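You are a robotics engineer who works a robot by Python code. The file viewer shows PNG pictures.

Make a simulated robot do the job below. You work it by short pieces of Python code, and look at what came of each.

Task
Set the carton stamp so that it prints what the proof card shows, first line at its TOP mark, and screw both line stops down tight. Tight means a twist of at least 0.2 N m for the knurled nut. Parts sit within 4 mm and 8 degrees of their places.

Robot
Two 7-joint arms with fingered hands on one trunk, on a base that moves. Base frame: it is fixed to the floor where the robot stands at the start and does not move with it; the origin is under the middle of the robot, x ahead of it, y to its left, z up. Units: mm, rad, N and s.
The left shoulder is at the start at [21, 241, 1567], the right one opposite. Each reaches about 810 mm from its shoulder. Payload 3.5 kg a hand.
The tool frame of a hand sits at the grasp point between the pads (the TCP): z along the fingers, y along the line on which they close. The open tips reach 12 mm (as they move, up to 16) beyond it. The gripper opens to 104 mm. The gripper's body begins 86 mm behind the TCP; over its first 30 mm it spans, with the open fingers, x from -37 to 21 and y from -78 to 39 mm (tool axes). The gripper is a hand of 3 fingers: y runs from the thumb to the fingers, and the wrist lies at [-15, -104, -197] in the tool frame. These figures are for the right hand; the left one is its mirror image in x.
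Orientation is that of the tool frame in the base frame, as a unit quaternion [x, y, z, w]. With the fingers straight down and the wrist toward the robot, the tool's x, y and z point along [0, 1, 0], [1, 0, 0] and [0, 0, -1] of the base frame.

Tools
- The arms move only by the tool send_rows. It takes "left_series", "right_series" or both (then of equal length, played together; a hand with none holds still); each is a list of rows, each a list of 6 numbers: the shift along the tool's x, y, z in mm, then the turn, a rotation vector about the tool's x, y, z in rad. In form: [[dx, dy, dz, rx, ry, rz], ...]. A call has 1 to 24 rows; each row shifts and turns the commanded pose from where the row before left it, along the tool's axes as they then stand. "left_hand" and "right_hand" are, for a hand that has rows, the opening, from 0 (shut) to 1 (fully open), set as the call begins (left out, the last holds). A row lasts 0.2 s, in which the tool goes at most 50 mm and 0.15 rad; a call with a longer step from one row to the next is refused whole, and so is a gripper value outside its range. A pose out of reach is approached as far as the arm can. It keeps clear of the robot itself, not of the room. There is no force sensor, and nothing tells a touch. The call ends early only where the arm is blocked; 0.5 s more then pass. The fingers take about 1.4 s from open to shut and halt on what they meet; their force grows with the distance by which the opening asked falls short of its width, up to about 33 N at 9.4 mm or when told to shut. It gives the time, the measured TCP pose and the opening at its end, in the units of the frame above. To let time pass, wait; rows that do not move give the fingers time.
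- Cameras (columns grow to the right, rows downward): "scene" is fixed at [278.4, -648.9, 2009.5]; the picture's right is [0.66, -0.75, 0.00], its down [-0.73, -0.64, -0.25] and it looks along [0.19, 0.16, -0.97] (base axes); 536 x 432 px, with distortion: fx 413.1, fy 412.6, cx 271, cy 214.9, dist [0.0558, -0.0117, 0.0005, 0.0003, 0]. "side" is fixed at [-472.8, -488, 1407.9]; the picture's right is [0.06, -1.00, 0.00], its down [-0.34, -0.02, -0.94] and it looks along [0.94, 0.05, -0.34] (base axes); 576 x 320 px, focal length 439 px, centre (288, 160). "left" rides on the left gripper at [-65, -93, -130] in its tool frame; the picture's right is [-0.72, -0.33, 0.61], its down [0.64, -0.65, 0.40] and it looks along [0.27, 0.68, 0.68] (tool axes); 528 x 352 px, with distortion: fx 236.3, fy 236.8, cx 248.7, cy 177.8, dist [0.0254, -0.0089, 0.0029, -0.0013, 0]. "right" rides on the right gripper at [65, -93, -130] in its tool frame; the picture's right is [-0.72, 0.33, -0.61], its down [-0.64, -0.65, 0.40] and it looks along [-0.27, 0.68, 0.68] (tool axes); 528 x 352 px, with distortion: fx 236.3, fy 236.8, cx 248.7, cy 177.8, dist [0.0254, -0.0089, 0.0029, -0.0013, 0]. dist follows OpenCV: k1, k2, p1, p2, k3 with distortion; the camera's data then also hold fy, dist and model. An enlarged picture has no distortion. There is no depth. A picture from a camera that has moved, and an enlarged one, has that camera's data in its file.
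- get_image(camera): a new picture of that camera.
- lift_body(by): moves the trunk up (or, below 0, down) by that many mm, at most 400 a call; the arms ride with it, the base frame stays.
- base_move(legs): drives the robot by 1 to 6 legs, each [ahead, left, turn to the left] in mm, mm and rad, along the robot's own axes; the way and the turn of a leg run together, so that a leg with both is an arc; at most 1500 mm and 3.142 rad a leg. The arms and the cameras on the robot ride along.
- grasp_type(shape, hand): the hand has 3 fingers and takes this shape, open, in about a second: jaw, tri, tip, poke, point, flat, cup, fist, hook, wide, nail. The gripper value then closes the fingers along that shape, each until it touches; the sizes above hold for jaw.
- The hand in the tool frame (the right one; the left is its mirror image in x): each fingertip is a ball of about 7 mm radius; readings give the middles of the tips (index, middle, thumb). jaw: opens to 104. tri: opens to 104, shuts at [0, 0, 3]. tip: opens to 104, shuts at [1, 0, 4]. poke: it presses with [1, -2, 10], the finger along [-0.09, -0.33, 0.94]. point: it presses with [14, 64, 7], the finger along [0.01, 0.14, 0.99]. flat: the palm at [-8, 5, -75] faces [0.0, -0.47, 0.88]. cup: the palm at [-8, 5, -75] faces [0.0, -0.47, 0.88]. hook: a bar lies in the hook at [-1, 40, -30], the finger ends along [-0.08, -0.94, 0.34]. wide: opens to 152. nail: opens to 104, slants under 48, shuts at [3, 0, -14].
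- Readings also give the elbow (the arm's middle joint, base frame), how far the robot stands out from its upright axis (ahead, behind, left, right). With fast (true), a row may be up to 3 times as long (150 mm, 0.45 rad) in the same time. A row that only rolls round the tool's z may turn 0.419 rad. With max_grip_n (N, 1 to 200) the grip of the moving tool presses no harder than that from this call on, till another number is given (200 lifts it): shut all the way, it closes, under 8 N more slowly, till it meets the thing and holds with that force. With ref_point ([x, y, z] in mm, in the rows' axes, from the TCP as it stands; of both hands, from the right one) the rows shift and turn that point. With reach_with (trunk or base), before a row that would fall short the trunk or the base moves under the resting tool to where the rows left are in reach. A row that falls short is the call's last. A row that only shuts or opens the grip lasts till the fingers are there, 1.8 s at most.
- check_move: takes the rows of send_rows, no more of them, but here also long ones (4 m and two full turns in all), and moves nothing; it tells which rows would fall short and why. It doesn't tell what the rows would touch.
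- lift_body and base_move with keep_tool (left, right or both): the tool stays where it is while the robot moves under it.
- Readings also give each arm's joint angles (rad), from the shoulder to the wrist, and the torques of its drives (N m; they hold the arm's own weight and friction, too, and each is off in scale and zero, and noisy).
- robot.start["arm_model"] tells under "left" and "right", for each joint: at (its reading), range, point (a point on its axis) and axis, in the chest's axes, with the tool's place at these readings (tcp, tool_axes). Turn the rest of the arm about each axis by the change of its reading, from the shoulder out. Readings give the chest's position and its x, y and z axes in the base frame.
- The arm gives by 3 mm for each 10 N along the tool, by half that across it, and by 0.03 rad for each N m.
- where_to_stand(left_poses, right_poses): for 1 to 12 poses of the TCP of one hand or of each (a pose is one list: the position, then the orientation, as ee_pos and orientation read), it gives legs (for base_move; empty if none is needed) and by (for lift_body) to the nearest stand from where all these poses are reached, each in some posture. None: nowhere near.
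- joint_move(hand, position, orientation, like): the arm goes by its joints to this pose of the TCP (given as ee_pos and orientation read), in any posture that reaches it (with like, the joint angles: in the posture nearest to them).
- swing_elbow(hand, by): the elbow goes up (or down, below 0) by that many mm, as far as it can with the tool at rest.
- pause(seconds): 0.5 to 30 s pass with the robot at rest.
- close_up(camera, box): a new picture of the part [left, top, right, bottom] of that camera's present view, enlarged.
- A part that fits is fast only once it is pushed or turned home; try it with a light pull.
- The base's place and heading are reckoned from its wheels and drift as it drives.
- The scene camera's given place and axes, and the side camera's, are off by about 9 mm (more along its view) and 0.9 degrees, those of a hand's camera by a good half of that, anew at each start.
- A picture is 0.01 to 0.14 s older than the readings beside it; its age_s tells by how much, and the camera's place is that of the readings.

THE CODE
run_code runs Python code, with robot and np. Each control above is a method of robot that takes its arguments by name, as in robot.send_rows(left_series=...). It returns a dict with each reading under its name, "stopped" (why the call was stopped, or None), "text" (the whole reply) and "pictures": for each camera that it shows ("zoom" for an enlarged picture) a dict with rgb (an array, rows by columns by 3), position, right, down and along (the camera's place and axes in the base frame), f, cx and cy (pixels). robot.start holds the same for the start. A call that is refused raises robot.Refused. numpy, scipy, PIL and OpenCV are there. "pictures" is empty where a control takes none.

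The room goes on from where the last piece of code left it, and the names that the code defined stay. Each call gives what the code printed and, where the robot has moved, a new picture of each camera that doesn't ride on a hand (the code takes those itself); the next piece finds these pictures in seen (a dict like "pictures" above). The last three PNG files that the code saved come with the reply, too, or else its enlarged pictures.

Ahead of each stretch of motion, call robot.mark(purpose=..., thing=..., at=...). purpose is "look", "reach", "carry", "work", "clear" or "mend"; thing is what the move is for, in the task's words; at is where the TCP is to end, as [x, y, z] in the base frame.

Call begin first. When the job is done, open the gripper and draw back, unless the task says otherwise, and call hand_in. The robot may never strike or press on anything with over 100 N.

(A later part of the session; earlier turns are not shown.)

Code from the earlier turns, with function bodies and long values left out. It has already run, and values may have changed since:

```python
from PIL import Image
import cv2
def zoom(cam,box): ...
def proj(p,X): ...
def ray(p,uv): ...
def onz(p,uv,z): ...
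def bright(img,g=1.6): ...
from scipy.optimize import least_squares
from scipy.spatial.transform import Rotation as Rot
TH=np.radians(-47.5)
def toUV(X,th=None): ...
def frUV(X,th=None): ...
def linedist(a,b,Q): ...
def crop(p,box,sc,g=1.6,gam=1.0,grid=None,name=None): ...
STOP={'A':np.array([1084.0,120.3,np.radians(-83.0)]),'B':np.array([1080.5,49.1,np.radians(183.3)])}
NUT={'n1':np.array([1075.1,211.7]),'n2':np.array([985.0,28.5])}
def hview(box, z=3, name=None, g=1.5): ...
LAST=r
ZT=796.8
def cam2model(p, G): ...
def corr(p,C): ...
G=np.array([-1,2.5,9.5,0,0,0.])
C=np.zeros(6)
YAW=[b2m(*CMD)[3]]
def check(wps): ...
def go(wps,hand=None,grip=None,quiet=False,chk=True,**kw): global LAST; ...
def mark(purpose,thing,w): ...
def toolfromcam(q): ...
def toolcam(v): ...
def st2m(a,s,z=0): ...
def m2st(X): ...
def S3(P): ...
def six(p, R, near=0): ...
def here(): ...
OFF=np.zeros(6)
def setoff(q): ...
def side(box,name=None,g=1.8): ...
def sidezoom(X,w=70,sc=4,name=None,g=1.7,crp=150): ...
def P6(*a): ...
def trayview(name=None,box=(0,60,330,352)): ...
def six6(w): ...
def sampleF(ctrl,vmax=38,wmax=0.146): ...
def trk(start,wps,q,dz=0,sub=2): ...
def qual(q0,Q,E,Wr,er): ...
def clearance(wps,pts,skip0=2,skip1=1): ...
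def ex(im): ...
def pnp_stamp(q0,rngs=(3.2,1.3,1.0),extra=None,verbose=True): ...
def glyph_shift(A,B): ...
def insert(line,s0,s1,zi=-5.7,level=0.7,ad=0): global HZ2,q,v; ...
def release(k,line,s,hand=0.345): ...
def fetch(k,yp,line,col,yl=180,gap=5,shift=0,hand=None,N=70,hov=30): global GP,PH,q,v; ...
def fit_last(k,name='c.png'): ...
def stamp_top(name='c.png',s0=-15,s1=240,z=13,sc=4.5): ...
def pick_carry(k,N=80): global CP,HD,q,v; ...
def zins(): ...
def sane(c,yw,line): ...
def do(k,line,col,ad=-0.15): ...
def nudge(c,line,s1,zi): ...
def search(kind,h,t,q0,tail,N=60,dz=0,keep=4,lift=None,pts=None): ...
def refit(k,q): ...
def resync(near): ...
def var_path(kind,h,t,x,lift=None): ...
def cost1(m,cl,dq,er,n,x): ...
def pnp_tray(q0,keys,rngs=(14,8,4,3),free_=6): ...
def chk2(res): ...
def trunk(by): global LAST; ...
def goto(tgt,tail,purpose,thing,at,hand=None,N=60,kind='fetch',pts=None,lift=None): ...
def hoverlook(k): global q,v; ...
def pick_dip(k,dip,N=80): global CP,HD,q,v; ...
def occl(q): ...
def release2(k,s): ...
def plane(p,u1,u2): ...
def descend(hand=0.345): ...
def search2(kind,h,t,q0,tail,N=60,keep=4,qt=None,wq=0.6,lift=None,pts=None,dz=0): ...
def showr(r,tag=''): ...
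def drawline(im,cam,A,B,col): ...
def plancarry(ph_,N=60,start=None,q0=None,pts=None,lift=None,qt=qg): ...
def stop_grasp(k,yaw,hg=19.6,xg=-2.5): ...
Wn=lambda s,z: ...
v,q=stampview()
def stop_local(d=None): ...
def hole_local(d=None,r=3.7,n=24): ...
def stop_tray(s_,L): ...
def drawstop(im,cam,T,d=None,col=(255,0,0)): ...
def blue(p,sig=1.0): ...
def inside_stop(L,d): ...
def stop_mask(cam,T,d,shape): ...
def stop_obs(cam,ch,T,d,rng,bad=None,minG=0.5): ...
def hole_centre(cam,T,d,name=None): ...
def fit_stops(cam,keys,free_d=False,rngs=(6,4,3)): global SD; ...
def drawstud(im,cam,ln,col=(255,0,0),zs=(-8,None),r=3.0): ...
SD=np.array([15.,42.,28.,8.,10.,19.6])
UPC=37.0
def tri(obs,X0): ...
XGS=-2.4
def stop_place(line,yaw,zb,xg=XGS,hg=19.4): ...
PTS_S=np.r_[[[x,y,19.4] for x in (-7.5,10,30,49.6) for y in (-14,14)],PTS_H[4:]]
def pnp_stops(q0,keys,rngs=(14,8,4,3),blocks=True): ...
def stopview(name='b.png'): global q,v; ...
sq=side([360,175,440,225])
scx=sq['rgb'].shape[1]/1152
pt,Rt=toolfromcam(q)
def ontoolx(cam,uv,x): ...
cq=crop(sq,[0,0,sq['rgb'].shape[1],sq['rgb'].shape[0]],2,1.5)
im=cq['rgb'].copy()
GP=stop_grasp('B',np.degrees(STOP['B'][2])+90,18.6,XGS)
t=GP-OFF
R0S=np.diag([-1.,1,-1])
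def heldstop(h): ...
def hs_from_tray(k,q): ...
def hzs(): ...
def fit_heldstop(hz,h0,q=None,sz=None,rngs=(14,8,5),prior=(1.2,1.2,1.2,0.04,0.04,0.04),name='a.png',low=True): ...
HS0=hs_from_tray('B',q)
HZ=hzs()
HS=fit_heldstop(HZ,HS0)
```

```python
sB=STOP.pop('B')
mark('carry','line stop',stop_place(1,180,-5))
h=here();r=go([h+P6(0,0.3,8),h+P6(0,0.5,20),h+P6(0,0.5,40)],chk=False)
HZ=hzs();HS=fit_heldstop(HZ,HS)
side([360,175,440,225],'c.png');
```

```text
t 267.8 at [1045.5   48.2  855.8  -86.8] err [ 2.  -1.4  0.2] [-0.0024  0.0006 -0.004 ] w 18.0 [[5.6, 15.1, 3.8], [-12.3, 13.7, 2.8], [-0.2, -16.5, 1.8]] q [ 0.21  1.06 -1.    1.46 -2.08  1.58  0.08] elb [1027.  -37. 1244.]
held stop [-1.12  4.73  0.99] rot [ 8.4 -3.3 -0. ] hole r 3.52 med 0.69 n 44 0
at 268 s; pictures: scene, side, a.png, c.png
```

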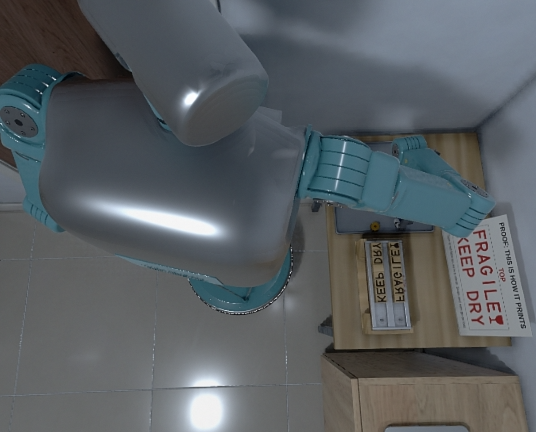

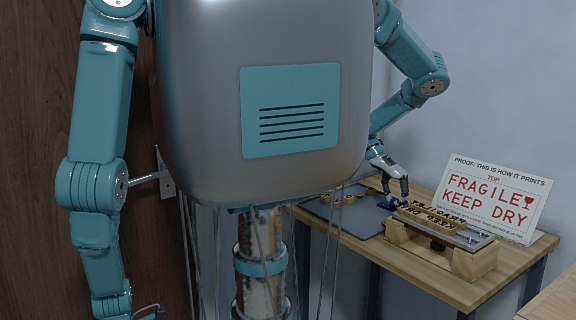

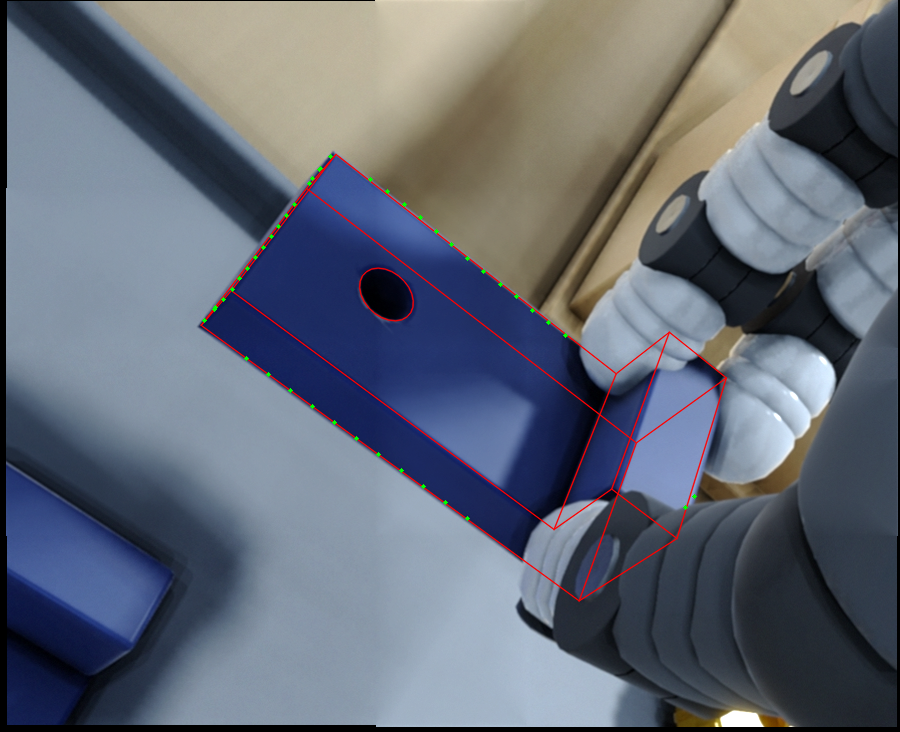

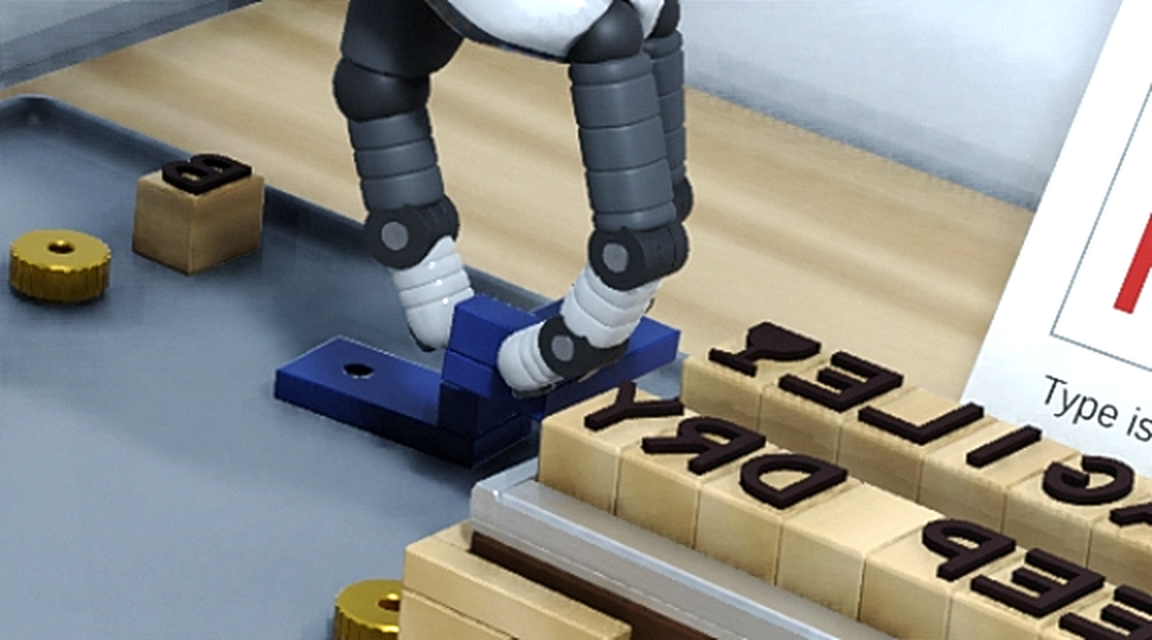

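```python
def stop_tool(h,P,heading,ref=(0,0,0),level=1.0):
    # tool pose that puts the stop's local point ref at model point P (u,v,z), level, with that heading (deg)
    a=np.radians(heading)+TH;Rs=np.array([[np.cos(a),-np.sin(a),0],[np.sin(a),np.cos(a),0],[0,0,1]])
    w=h[3:]*np.array([level,level,1]);Rt=Rs@(Rot.from_rotvec(w).as_matrix()@R0S).T
    return six(frUV(np.array(P,float))-Rt@heldstop(h)(ref)[0],Rt,YAW[0])
hs=HS.copy();hs[1]=3.5;hs[3]=np.radians(7);hs[4]=np.radians(-2.5)
t=stop_tool(hs,[975,118,ZT+0.6],140,(UPC,0,0))-OFF*np.array([1,1,0,1,1,1]);print(t.round(1),here().round(1))
h=here();p=sampleF([h,P6(h[0]-15,h[1]+20,h[2]+6,h[3]-8,h[4:]),P6(t[:2],h[2]+4,t[3]+4,t[4:]),t+P6(0,0,9)],vmax=26)+[t+P6(0,0,3),t]
print(np.array(p).round(0),clearance(p,PTS_S,0,3),check(p))
Q,E,Wr,er=trk(h,p,np.array(LAST['right_joint angles']));print(qual(np.array(LAST['right_joint angles']),Q,E,Wr,er),Q[-1].round(2))
```

```text
[976.3 121.3 817.6 229.6  -7.1   2.5] [1043.5   49.6  855.6  273.4   -5.4    0.2]
[[1030.   65.  858.  266.   -6.    0.]
 [1018.   79.  858.  258.   -6.    1.]
 [1006.   91.  856.  251.   -6.    1.]
 [ 994.  103.  852.  244.   -7.    2.]
 [ 983.  114.  845.  236.   -7.    2.]
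 [ 976.  121.  827.  230.   -7.    2.]
 [ 976.  121.  821.  230.   -7.    2.]
 [ 976.  121.  818.  230.   -7.    2.]] (np.float64(21.066981340376312), np.float64(60.28773939011754)) every row is in reach
(np.float64(0.3313247291807675), np.float64(140.780277131165), np.float64(0.13466761044202147), np.float64(0.0010910652555272127)) [ 0.33  0.75 -0.83  0.99 -1.82  1.62  0.44]
at 268 s; pictures: scene, side
```

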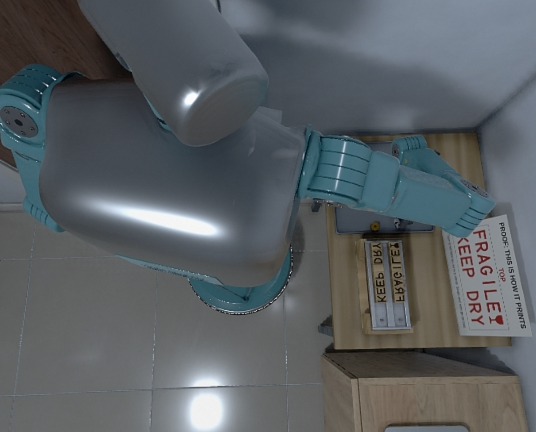

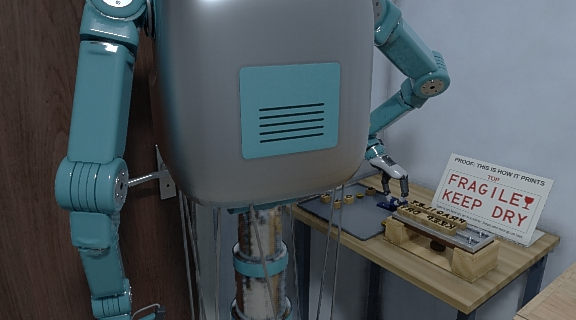

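```python
mark('mend','line stop',t)
r=go(p,chk=False)
v,q=trayview();setoff(q);HZ=hzs();pt,Rt=toolfromcam(q)
sz=sidezoom(pt+heldstop(HS)([15,0,8])[0]@Rt.T,w=80,sc=3,crp=150,g=1.0)
HS=fit_heldstop(HZ,hs,q,sz)
print((toUV(pt+heldstop(HS)(stop_local()[[0,1,6,7]])@Rt.T)-[0,0,ZT]).round(1))
```

```text
t 269.8 at [ 977.7  120.9  816.  -130.8] err [ 1.4 -0.4 -1.6] [-0.0035  0.007  -0.0043] w 17.1 [[5.6, 15.1, 3.8], [-11.5, 14.3, 2.8], [0.1, -17.4, 1.5]] q [ 0.34  0.74 -0.84  0.96 -1.81  1.61  0.43] elb [ 979.   26. 1187.]
tray pnp 0.08 18
seen tool [977.35 121.36 815.16 229.41  -7.25   2.06] off [ 1.03  0.06 -2.44 -0.15 -0.17 -0.42]
held stop [-0.84  3.75 -0.35] rot [ 8.5 -1.9 -0.7] hole r 3.63 med 0.88 n 40 32
[[1005.6   75.4   -0.6]
 [ 961.8  111.9   -0.8]
 [1023.5   96.9   -0. ]
 [ 979.7  133.4   -0.2]]
at 270 s; pictures: scene, side, c.png, a.png
```

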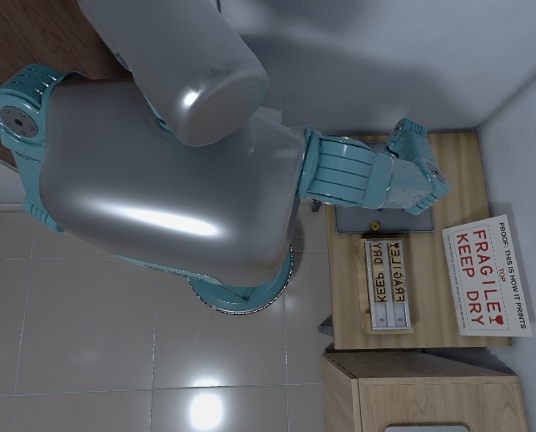

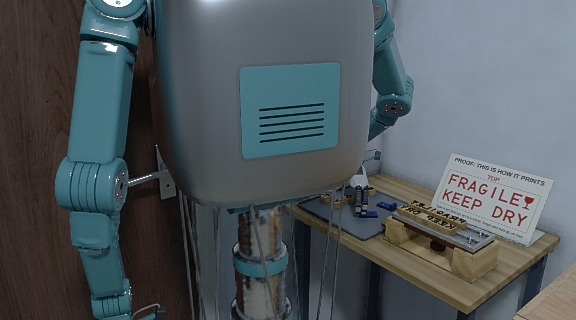

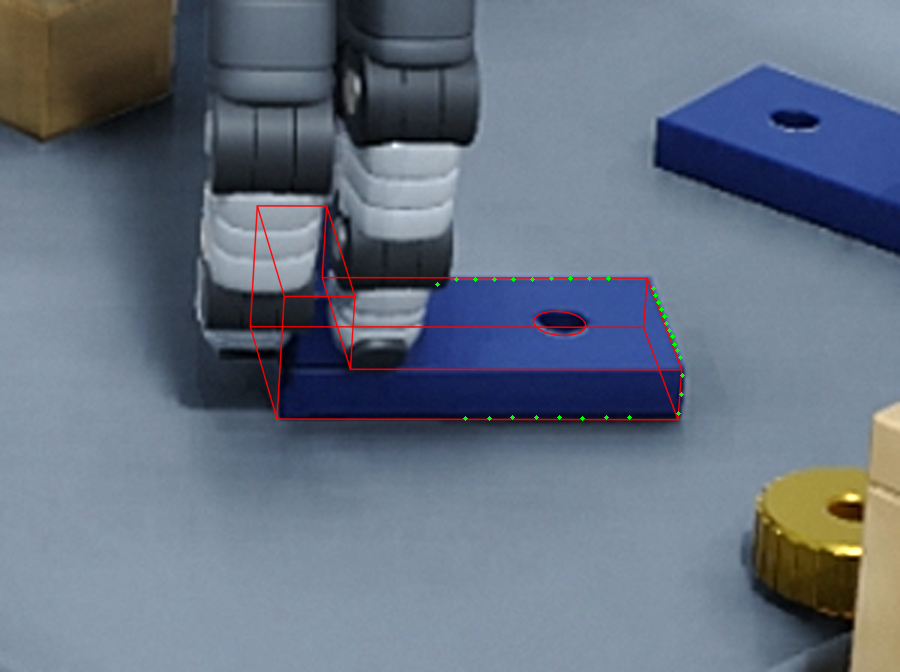

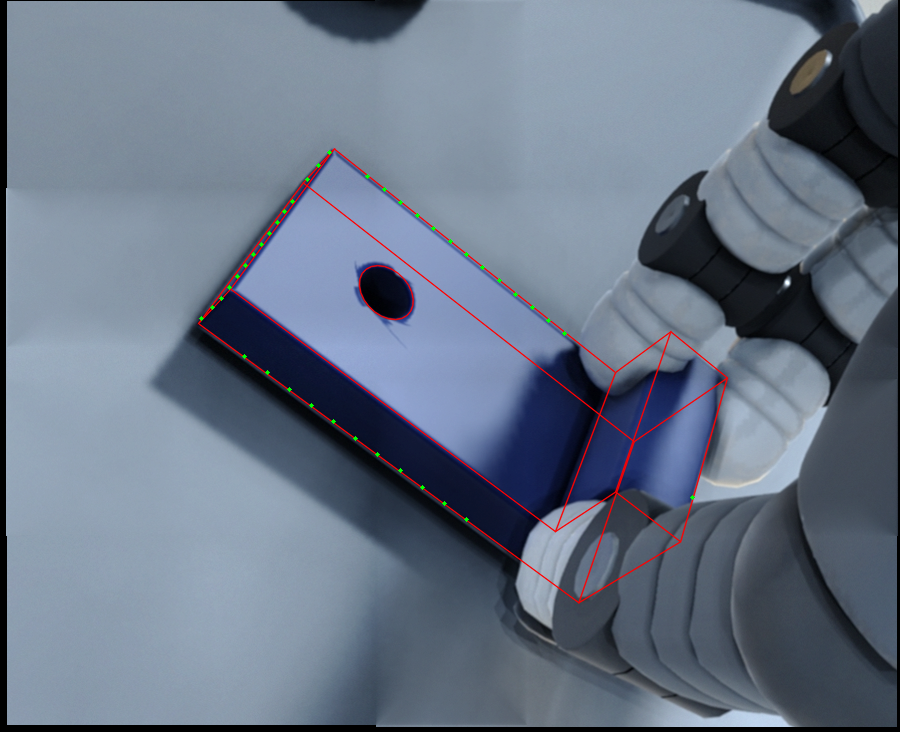

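```python
pt,Rt=toolfromcam(q);Pm=toUV(pt+heldstop(HS)(np.array([[0,0,0],[UPC,0,0]]))@Rt.T)
STOP['B']=np.r_[Pm[0,:2],np.arctan2(*(Pm[1]-Pm[0])[[1,0]])];print(STOP['B'])
r=go([here()],hand=0.55,chk=False)
v=hview([0,60,330,352],3);q=cam2model(corr(v,C),G)
cq=crop(q,[200,100,990,870],1.2,1.5);im=cq['rgb'].copy()
for k in STOP: drawstop(im,cq,lambda L:stop_tray(STOP[k],L))
Image.fromarray(im).save('b.png')
sz=sidezoom(frUV([990,105,805]),w=80,sc=3,crp=150,g=1.6,name='c.png')
```

```text
[1003.01833508   95.73665232    2.44675051]
t 271.6 at [ 978.   120.7  816.2 -130.8] err [ 1.7 -0.6 -1.4] [ 0.0006  0.0053 -0.0042] w 62.7 [[5.7, 42.3, 3.3], [-10.7, 43.4, 2.7], [-0.9, -36.6, 2.5]] q [ 0.34  0.74 -0.84  0.96 -1.81  1.61  0.43] elb [ 979.   27. 1190.]
at 272 s; pictures: scene, side, b.png, c.png
```

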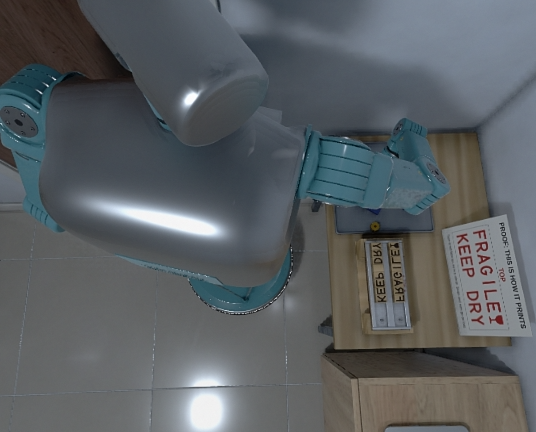

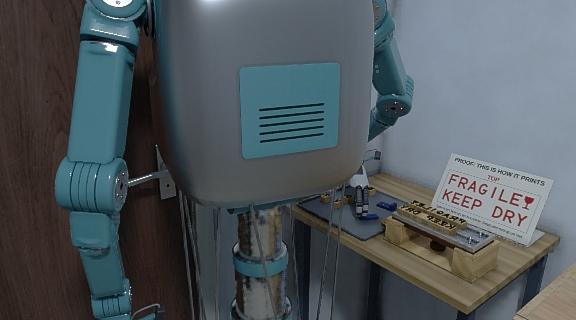

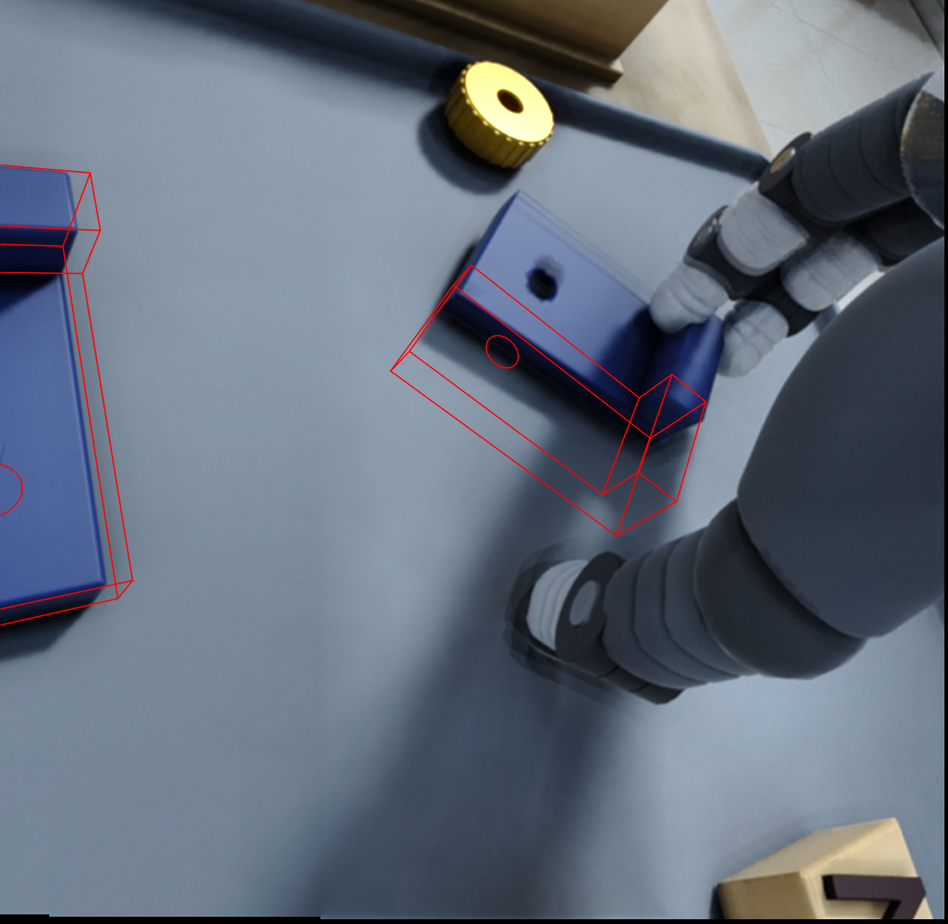

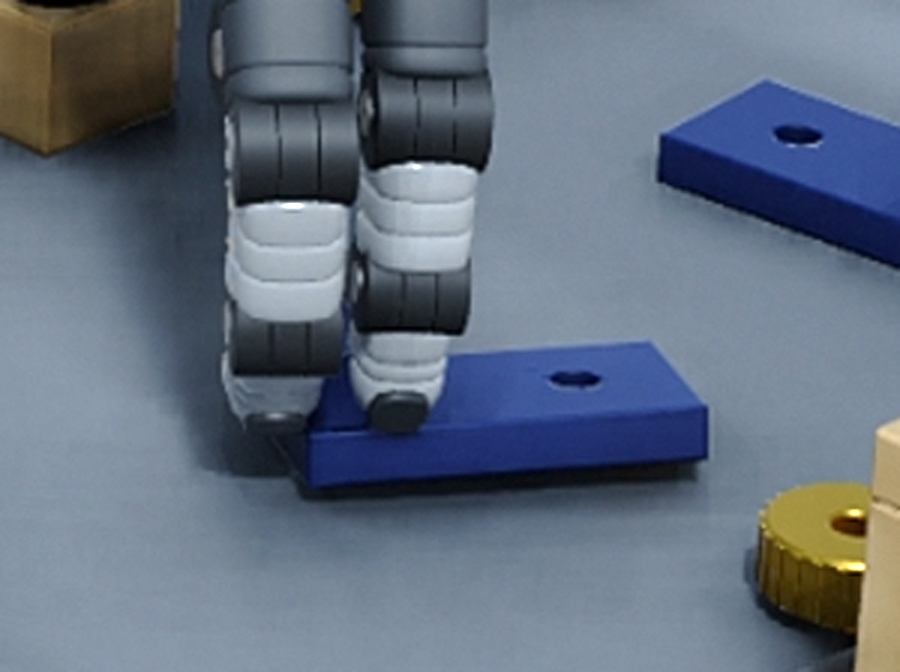

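```python
r=robot.get_image(camera='right');print({k:r.get(k) for k in ['clock','right_fingertips','right_grip_width','right_ee_pos']})
HZ=hview([170,110,330,250],6,'a.png',1.7)
sz=sidezoom(frUV([975,95,805]),w=80,sc=3,crp=150,g=1.6,name='c.png')
ps=[zoom('scene',[335,170,424,242])];Image.fromarray(bright(ps[0]['rgb'],1.5)).resize((1072,864)).save('b.png')
```

```text
{'clock': None, 'right_fingertips': None, 'right_grip_width': None, 'right_ee_pos': None}
at 272 s; pictures: a.png, c.png, b.png
```

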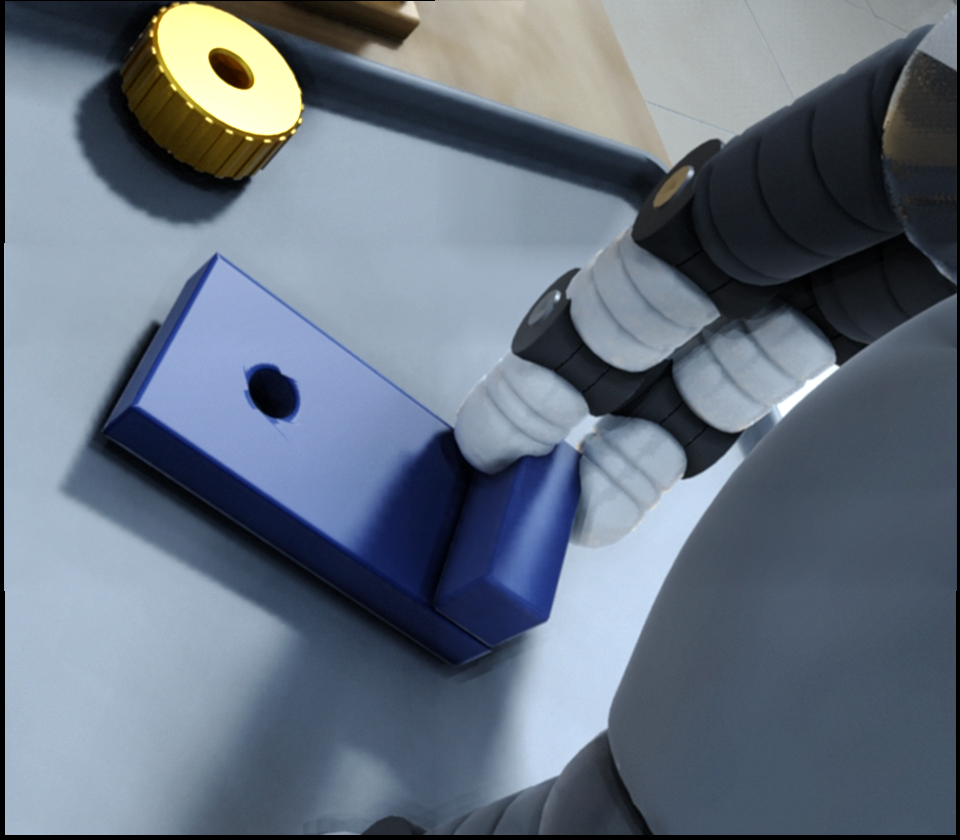

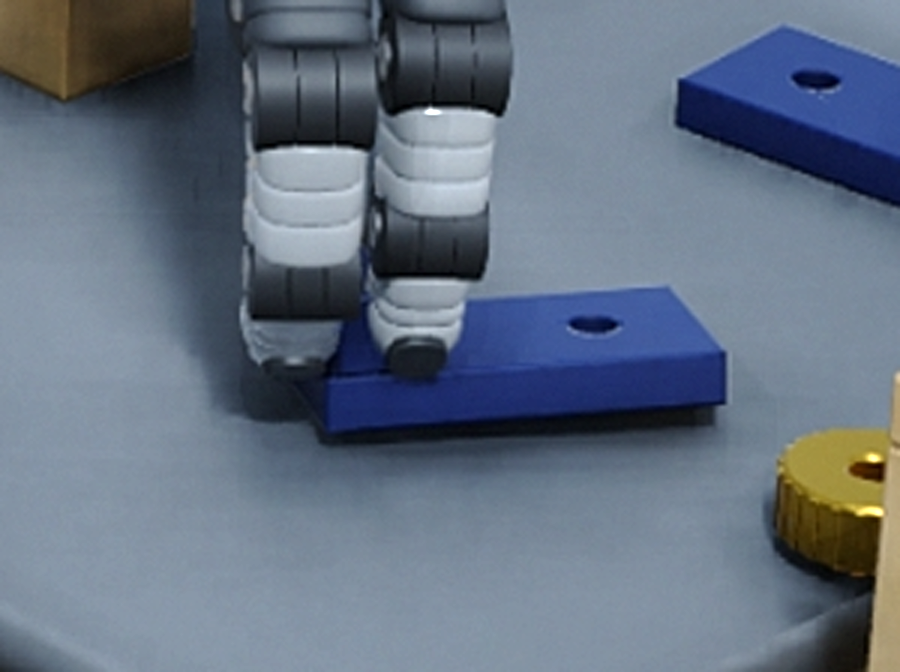

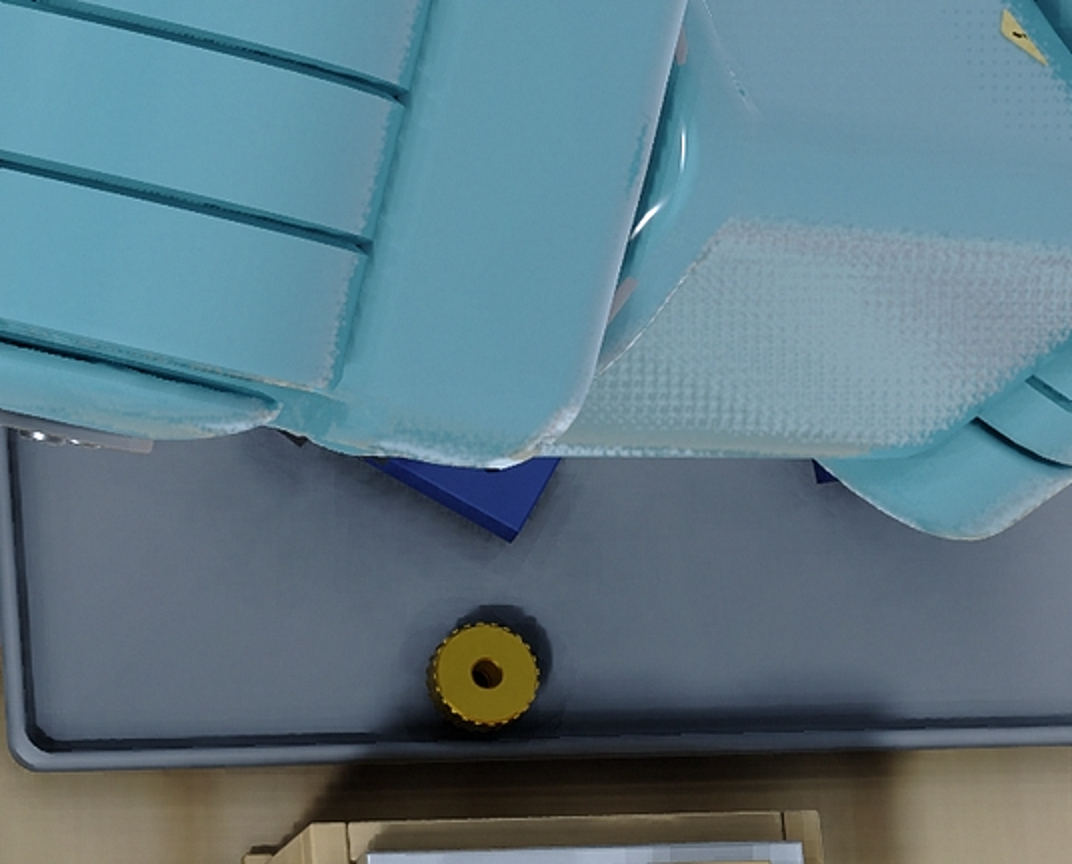

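```python
h=here();r=go([h+P6(0,0,0,0,3.8,0)],chk=False)
r=robot.grasp_type(shape='tip',hand='right');LAST=r;print(r['stopped'],r['right_shape'],r['right_fingertips'],r['right_grip_width'],r['clock'])
v=hview([0,60,360,352],3,'b.png',1.6)
sz=sidezoom(frUV([965,95,830]),w=96,sc=2.5,crp=190,g=1.6,name='c.png')
```

```text
t 273.1 at [ 978.2  122.1  816.9 -130.7] err [ 1.9  0.8 -0.7] [-0.0012  0.0072 -0.0042] w 56.1 [[6.0, 34.3, 3.5], [-11.5, 34.6, 4.6], [0.3, -37.2, 3.4]] q [ 0.29  0.79 -0.83  1.08 -1.82  1.55  0.49] elb [ 985.    7. 1196.]
None tip [[1.0, 59.1, 1.9], [-9.1, -3.8, -43.7], [0.3, -58.6, 3.0]] 98.2 274.0
at 274 s; pictures: scene, side, b.png, c.png
```

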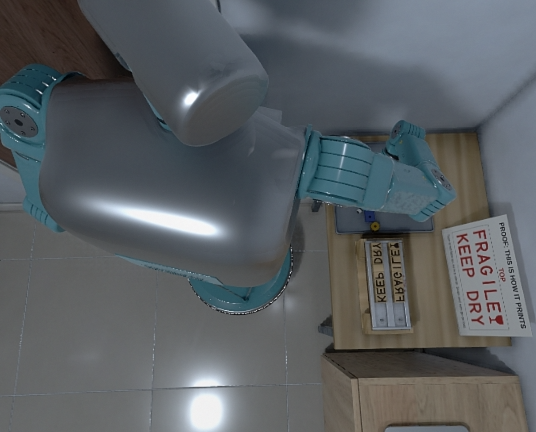

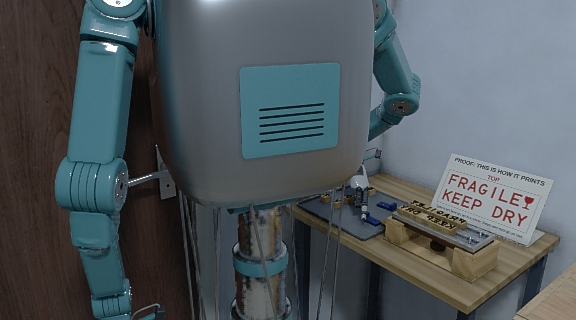

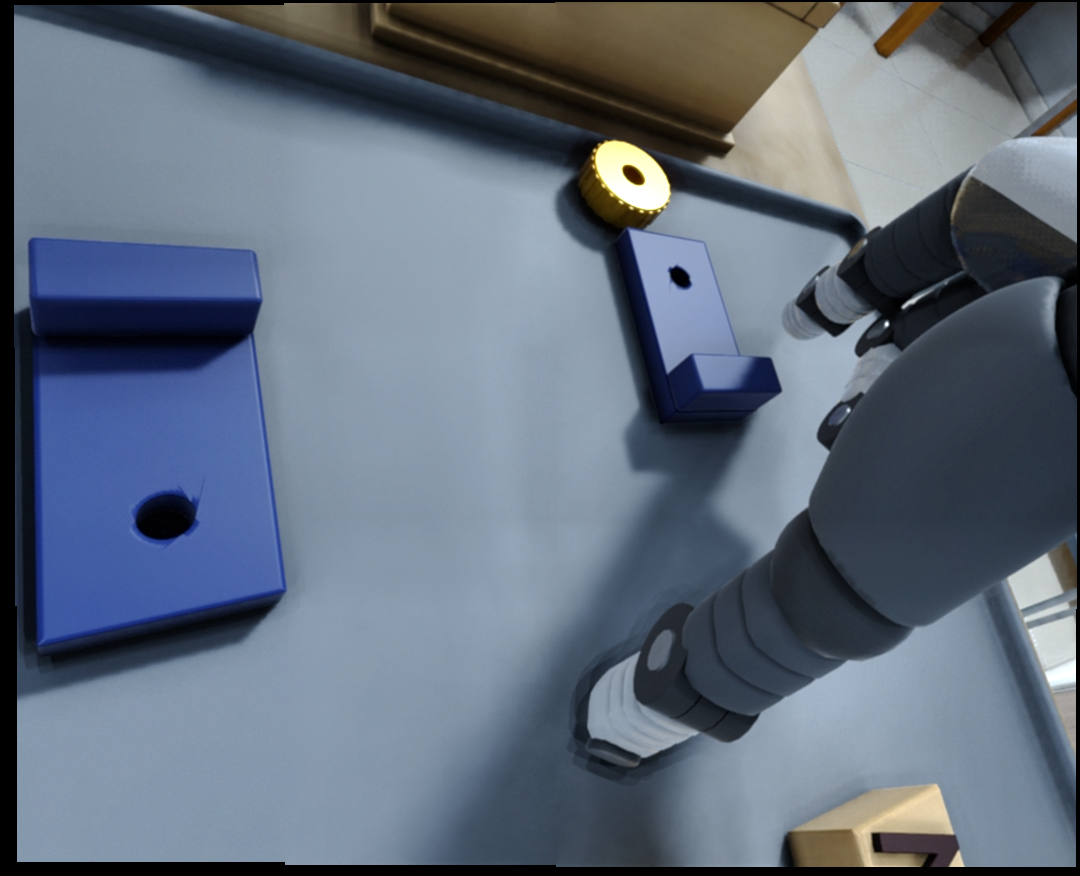

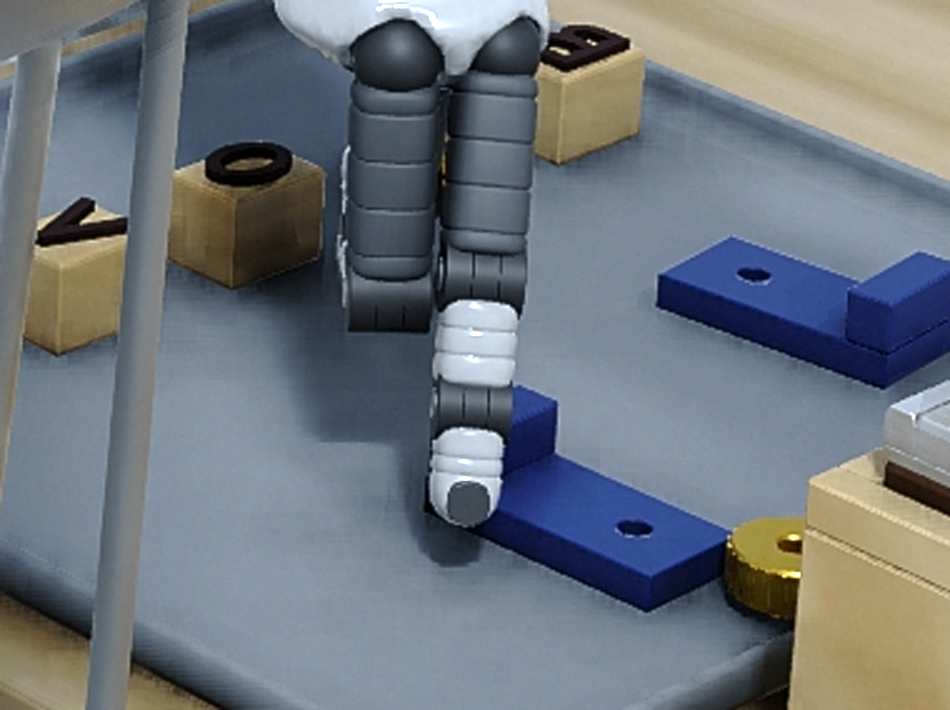

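```python
q=cam2model(corr(v,C),G);sB=STOP.pop('B')
q=pnp_stops(q,['A']);setoff(q)
a_=toUV(onz(q,np.array([[680,276.]]),ZT+8))[0];b_=toUV(onz(q,np.array([[734,374.]]),ZT+19.6))[0];print(a_,b_,np.linalg.norm((a_-b_)[:2]))
STOP['B']=np.r_[a_[:2],np.arctan2(*(b_-a_)[[1,0]])]
st_,_=fit_stops(q,['B'],False,(8,5,3));STOP.update(st_)
n_=toUV(onz(q,np.array([[633,175.]]),ZT+10.2))[0];print('nut',n_,NUT)
cq=crop(q,[520,100,880,470],2.6,1.6);im=cq['rgb'].copy();drawstop(im,cq,lambda L:stop_tray(STOP['B'],L))
def drawcyl(im,cam,c,z0,z1,r,col=(255,0,0)):
    a=np.linspace(0,2*np.pi,40,endpoint=False)
    for z,rr in ((z0,r),(z1,r),(z1,3.0)):
        cv2.polylines(im,[(proj(cam,frUV(np.c_[c[0]+rr*np.cos(a),c[1]+rr*np.sin(a),z+0*a]))*16).round().astype(np.int32)],True,col,1,cv2.LINE_AA,4)
drawcyl(im,cq,n_,ZT,ZT+10.2,13);Image.fromarray(im).save('a.png')
im=sz['rgb'].copy();drawcyl(im,sz,n_,ZT,ZT+10.2,13)
for k in STOP: drawstop(im,sz,lambda L:stop_tray(STOP[k],L))
Image.fromarray(im).save('c.png')
```

```text
stop pnp med 0.5 96 holes ['A'] blocks 2 vs reading [-1.7 -0.1  0.2]
seen tool [976.63 120.52 817.3  229.2   -3.68   2.03] off [ 0.32 -0.78 -0.3  -0.36 -0.39 -0.45]
[971.46489231  57.66155767 804.8       ] [972.34976128  95.33337967 816.4       ] 37.68221285890184
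med 0.41 75 dims [15.  42.  28.   8.  10.  19.6] hole r [np.float64(3.61)]
B [971.4   57.87] 91.26 moved [-0.07  0.21]
nut [981.18960334  24.87998982 807.        ] {'n1': array([1075.1,  211.7]), 'n2': array([985. ,  28.5])}
at 274 s; pictures: a.png, c.png
```

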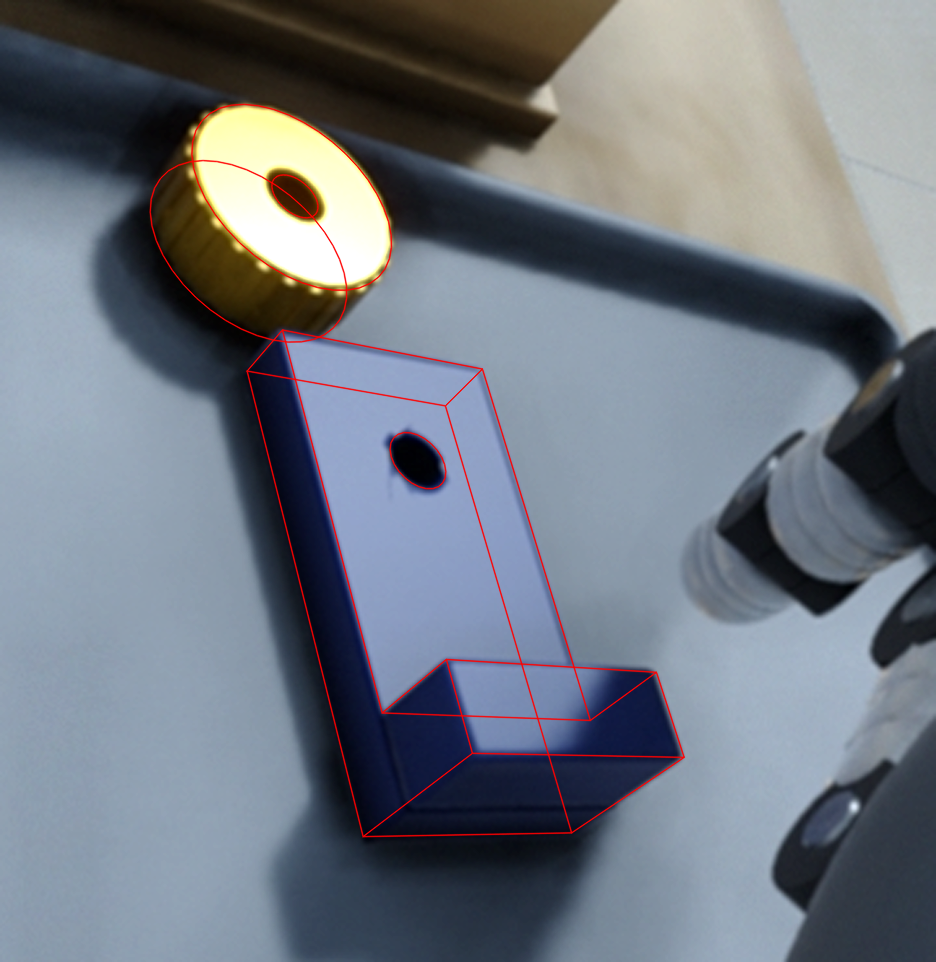

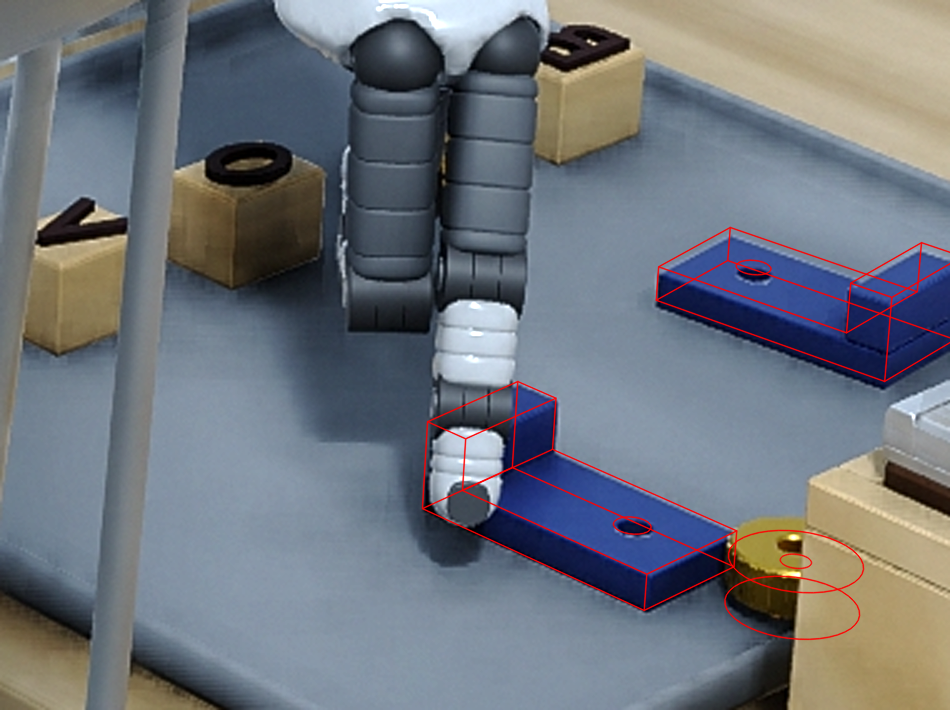

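```python
X,r_=tri([(q,(633,175),1),(sz,(793,544),1)],m2st(np.array([985,28.5,ZT+11])));print('nut top',st2m(*X)-[0,0,ZT],r_.round(2))
XGT=0.7
GP=stop_grasp('B',np.degrees(STOP['B'][2])+90,19.2,XGT);t=GP-OFF;h=here()
p=sampleF([h,0.5*(h+t)+P6(0,0,3),t]);print(np.array(p).round(0))
mark('mend','line stop',GP)
r=go(p,hand=0.43)
e=stopview()
sz=sidezoom(frUV([970,95,815]),w=80,sc=3,crp=150,g=1.6,name='c.png')
```

```text
nut top [982.98936588  27.13481231  12.37619505] [-0.01 -0.01 -0.01  0.  ]
[[975. 117. 818. 222.  -3.   2.]
 [974. 113. 819. 214.  -2.   2.]
 [973. 109. 818. 206.  -1.   1.]
 [972. 105. 818. 198.  -1.   1.]
 [971. 101. 817. 190.  -0.   1.]
 [970.  96. 816. 182.   0.   0.]]
t 275.8 at [971.1  94.6 816.7 181.3] err [ 0.9 -1.7  0.5] [-0.0071  0.0019 -0.0066] w 44.5 [[0.1, 28.7, 3.7], [-8.9, -3.8, -46.8], [0.1, -29.1, 2.8]] q [-0.11  0.94 -0.52  1.25 -1.44  1.14  0.92] elb [1001.  -79. 1221.]
stop pnp med 0.38 99 holes ['B'] blocks 5 vs reading [-0.8  0.9  0.9]
seen tool [971.57  94.3  817.78 180.64   0.32   1.16] off [ 1.32 -2.05  1.48 -0.99 -0.07  0.71]
to go (x,y,up) [-1.29  0.97 -1.78]
at 276 s; pictures: scene, side, b.png, c.png
```

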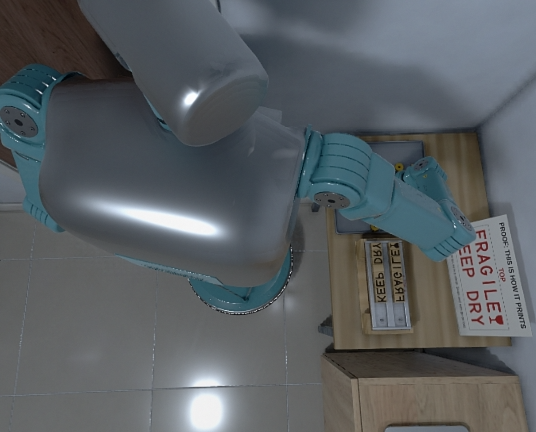

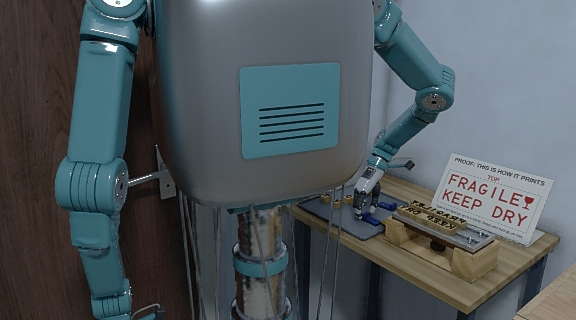

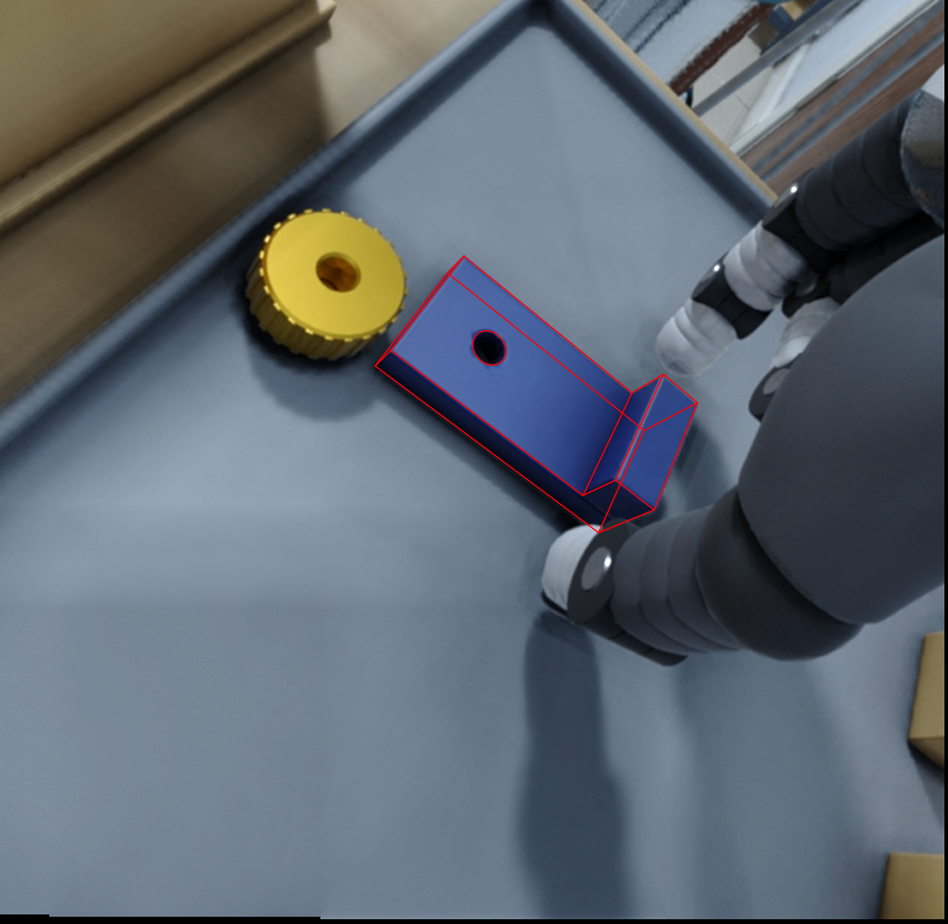

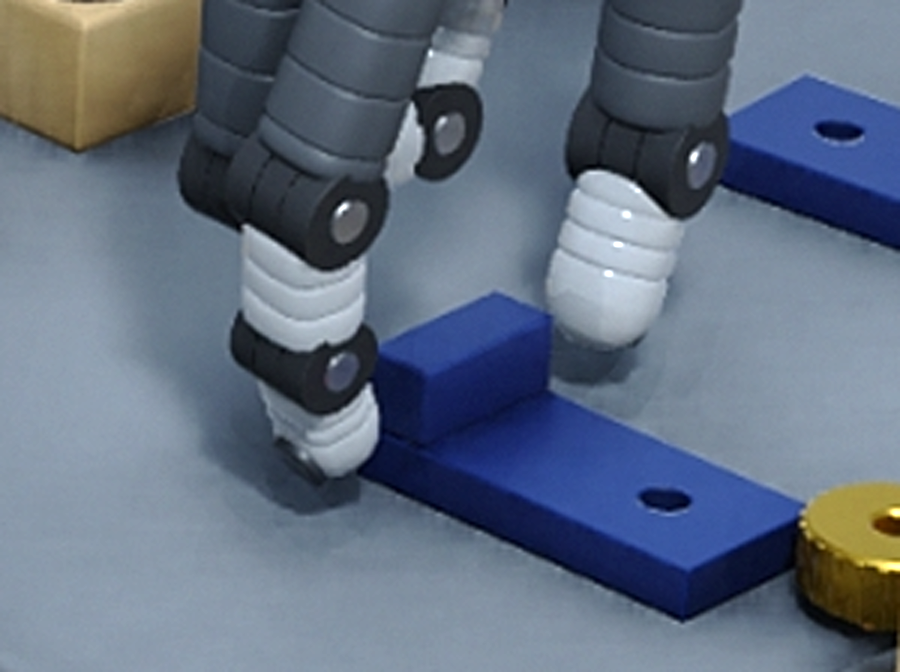

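```python
HS0=hs_from_tray('B',q);print('before',HS0[:3].round(2),np.degrees(HS0[3:]).round(1))
t=here()+P6(-0.6,0.6,-2.1)
r=go([t,t],hand=0,grip=18,chk=False)
HS0[:3]+=[0.6,-0.6,-2.1]
v,q=trayview();setoff(q);HZ=hzs();pt,Rt=toolfromcam(q)
sz=sidezoom(pt+heldstop(HS0)([15,0,8])[0]@Rt.T,w=80,sc=3,crp=150,g=1.0)
HS=fit_heldstop(HZ,HS0)
Image.fromarray(bright(sz['rgb'],1.6)).save('c.png')
```

```text
before [-0.6   0.99  1.36] [-0.3 -1.2 -0.6]
t 276.6 at [971.2  95.9 813.6 181.4] err [ 1.5 -1.  -0.5] [-0.0071  0.0019 -0.0048] w 30.2 [[0.4, 22.1, 4.2], [-8.9, -3.8, -46.8], [-0.3, -22.4, 3.9]] q [-0.1   0.93 -0.52  1.23 -1.44  1.15  0.91] elb [ 998.  -78. 1215.]
tray pnp 0.14 16
seen tool [972.09  96.26 813.07 181.51   0.34   0.53] off [ 2.44 -0.68 -1.13 -0.11 -0.06  0.08]
held stop [ 0.44  0.67 -1.56] rot [ 0.2 -1.4 -0.3] hole r 3.54 med 0.25 n 47 0
at 277 s; pictures: scene, side, a.png, c.png
```

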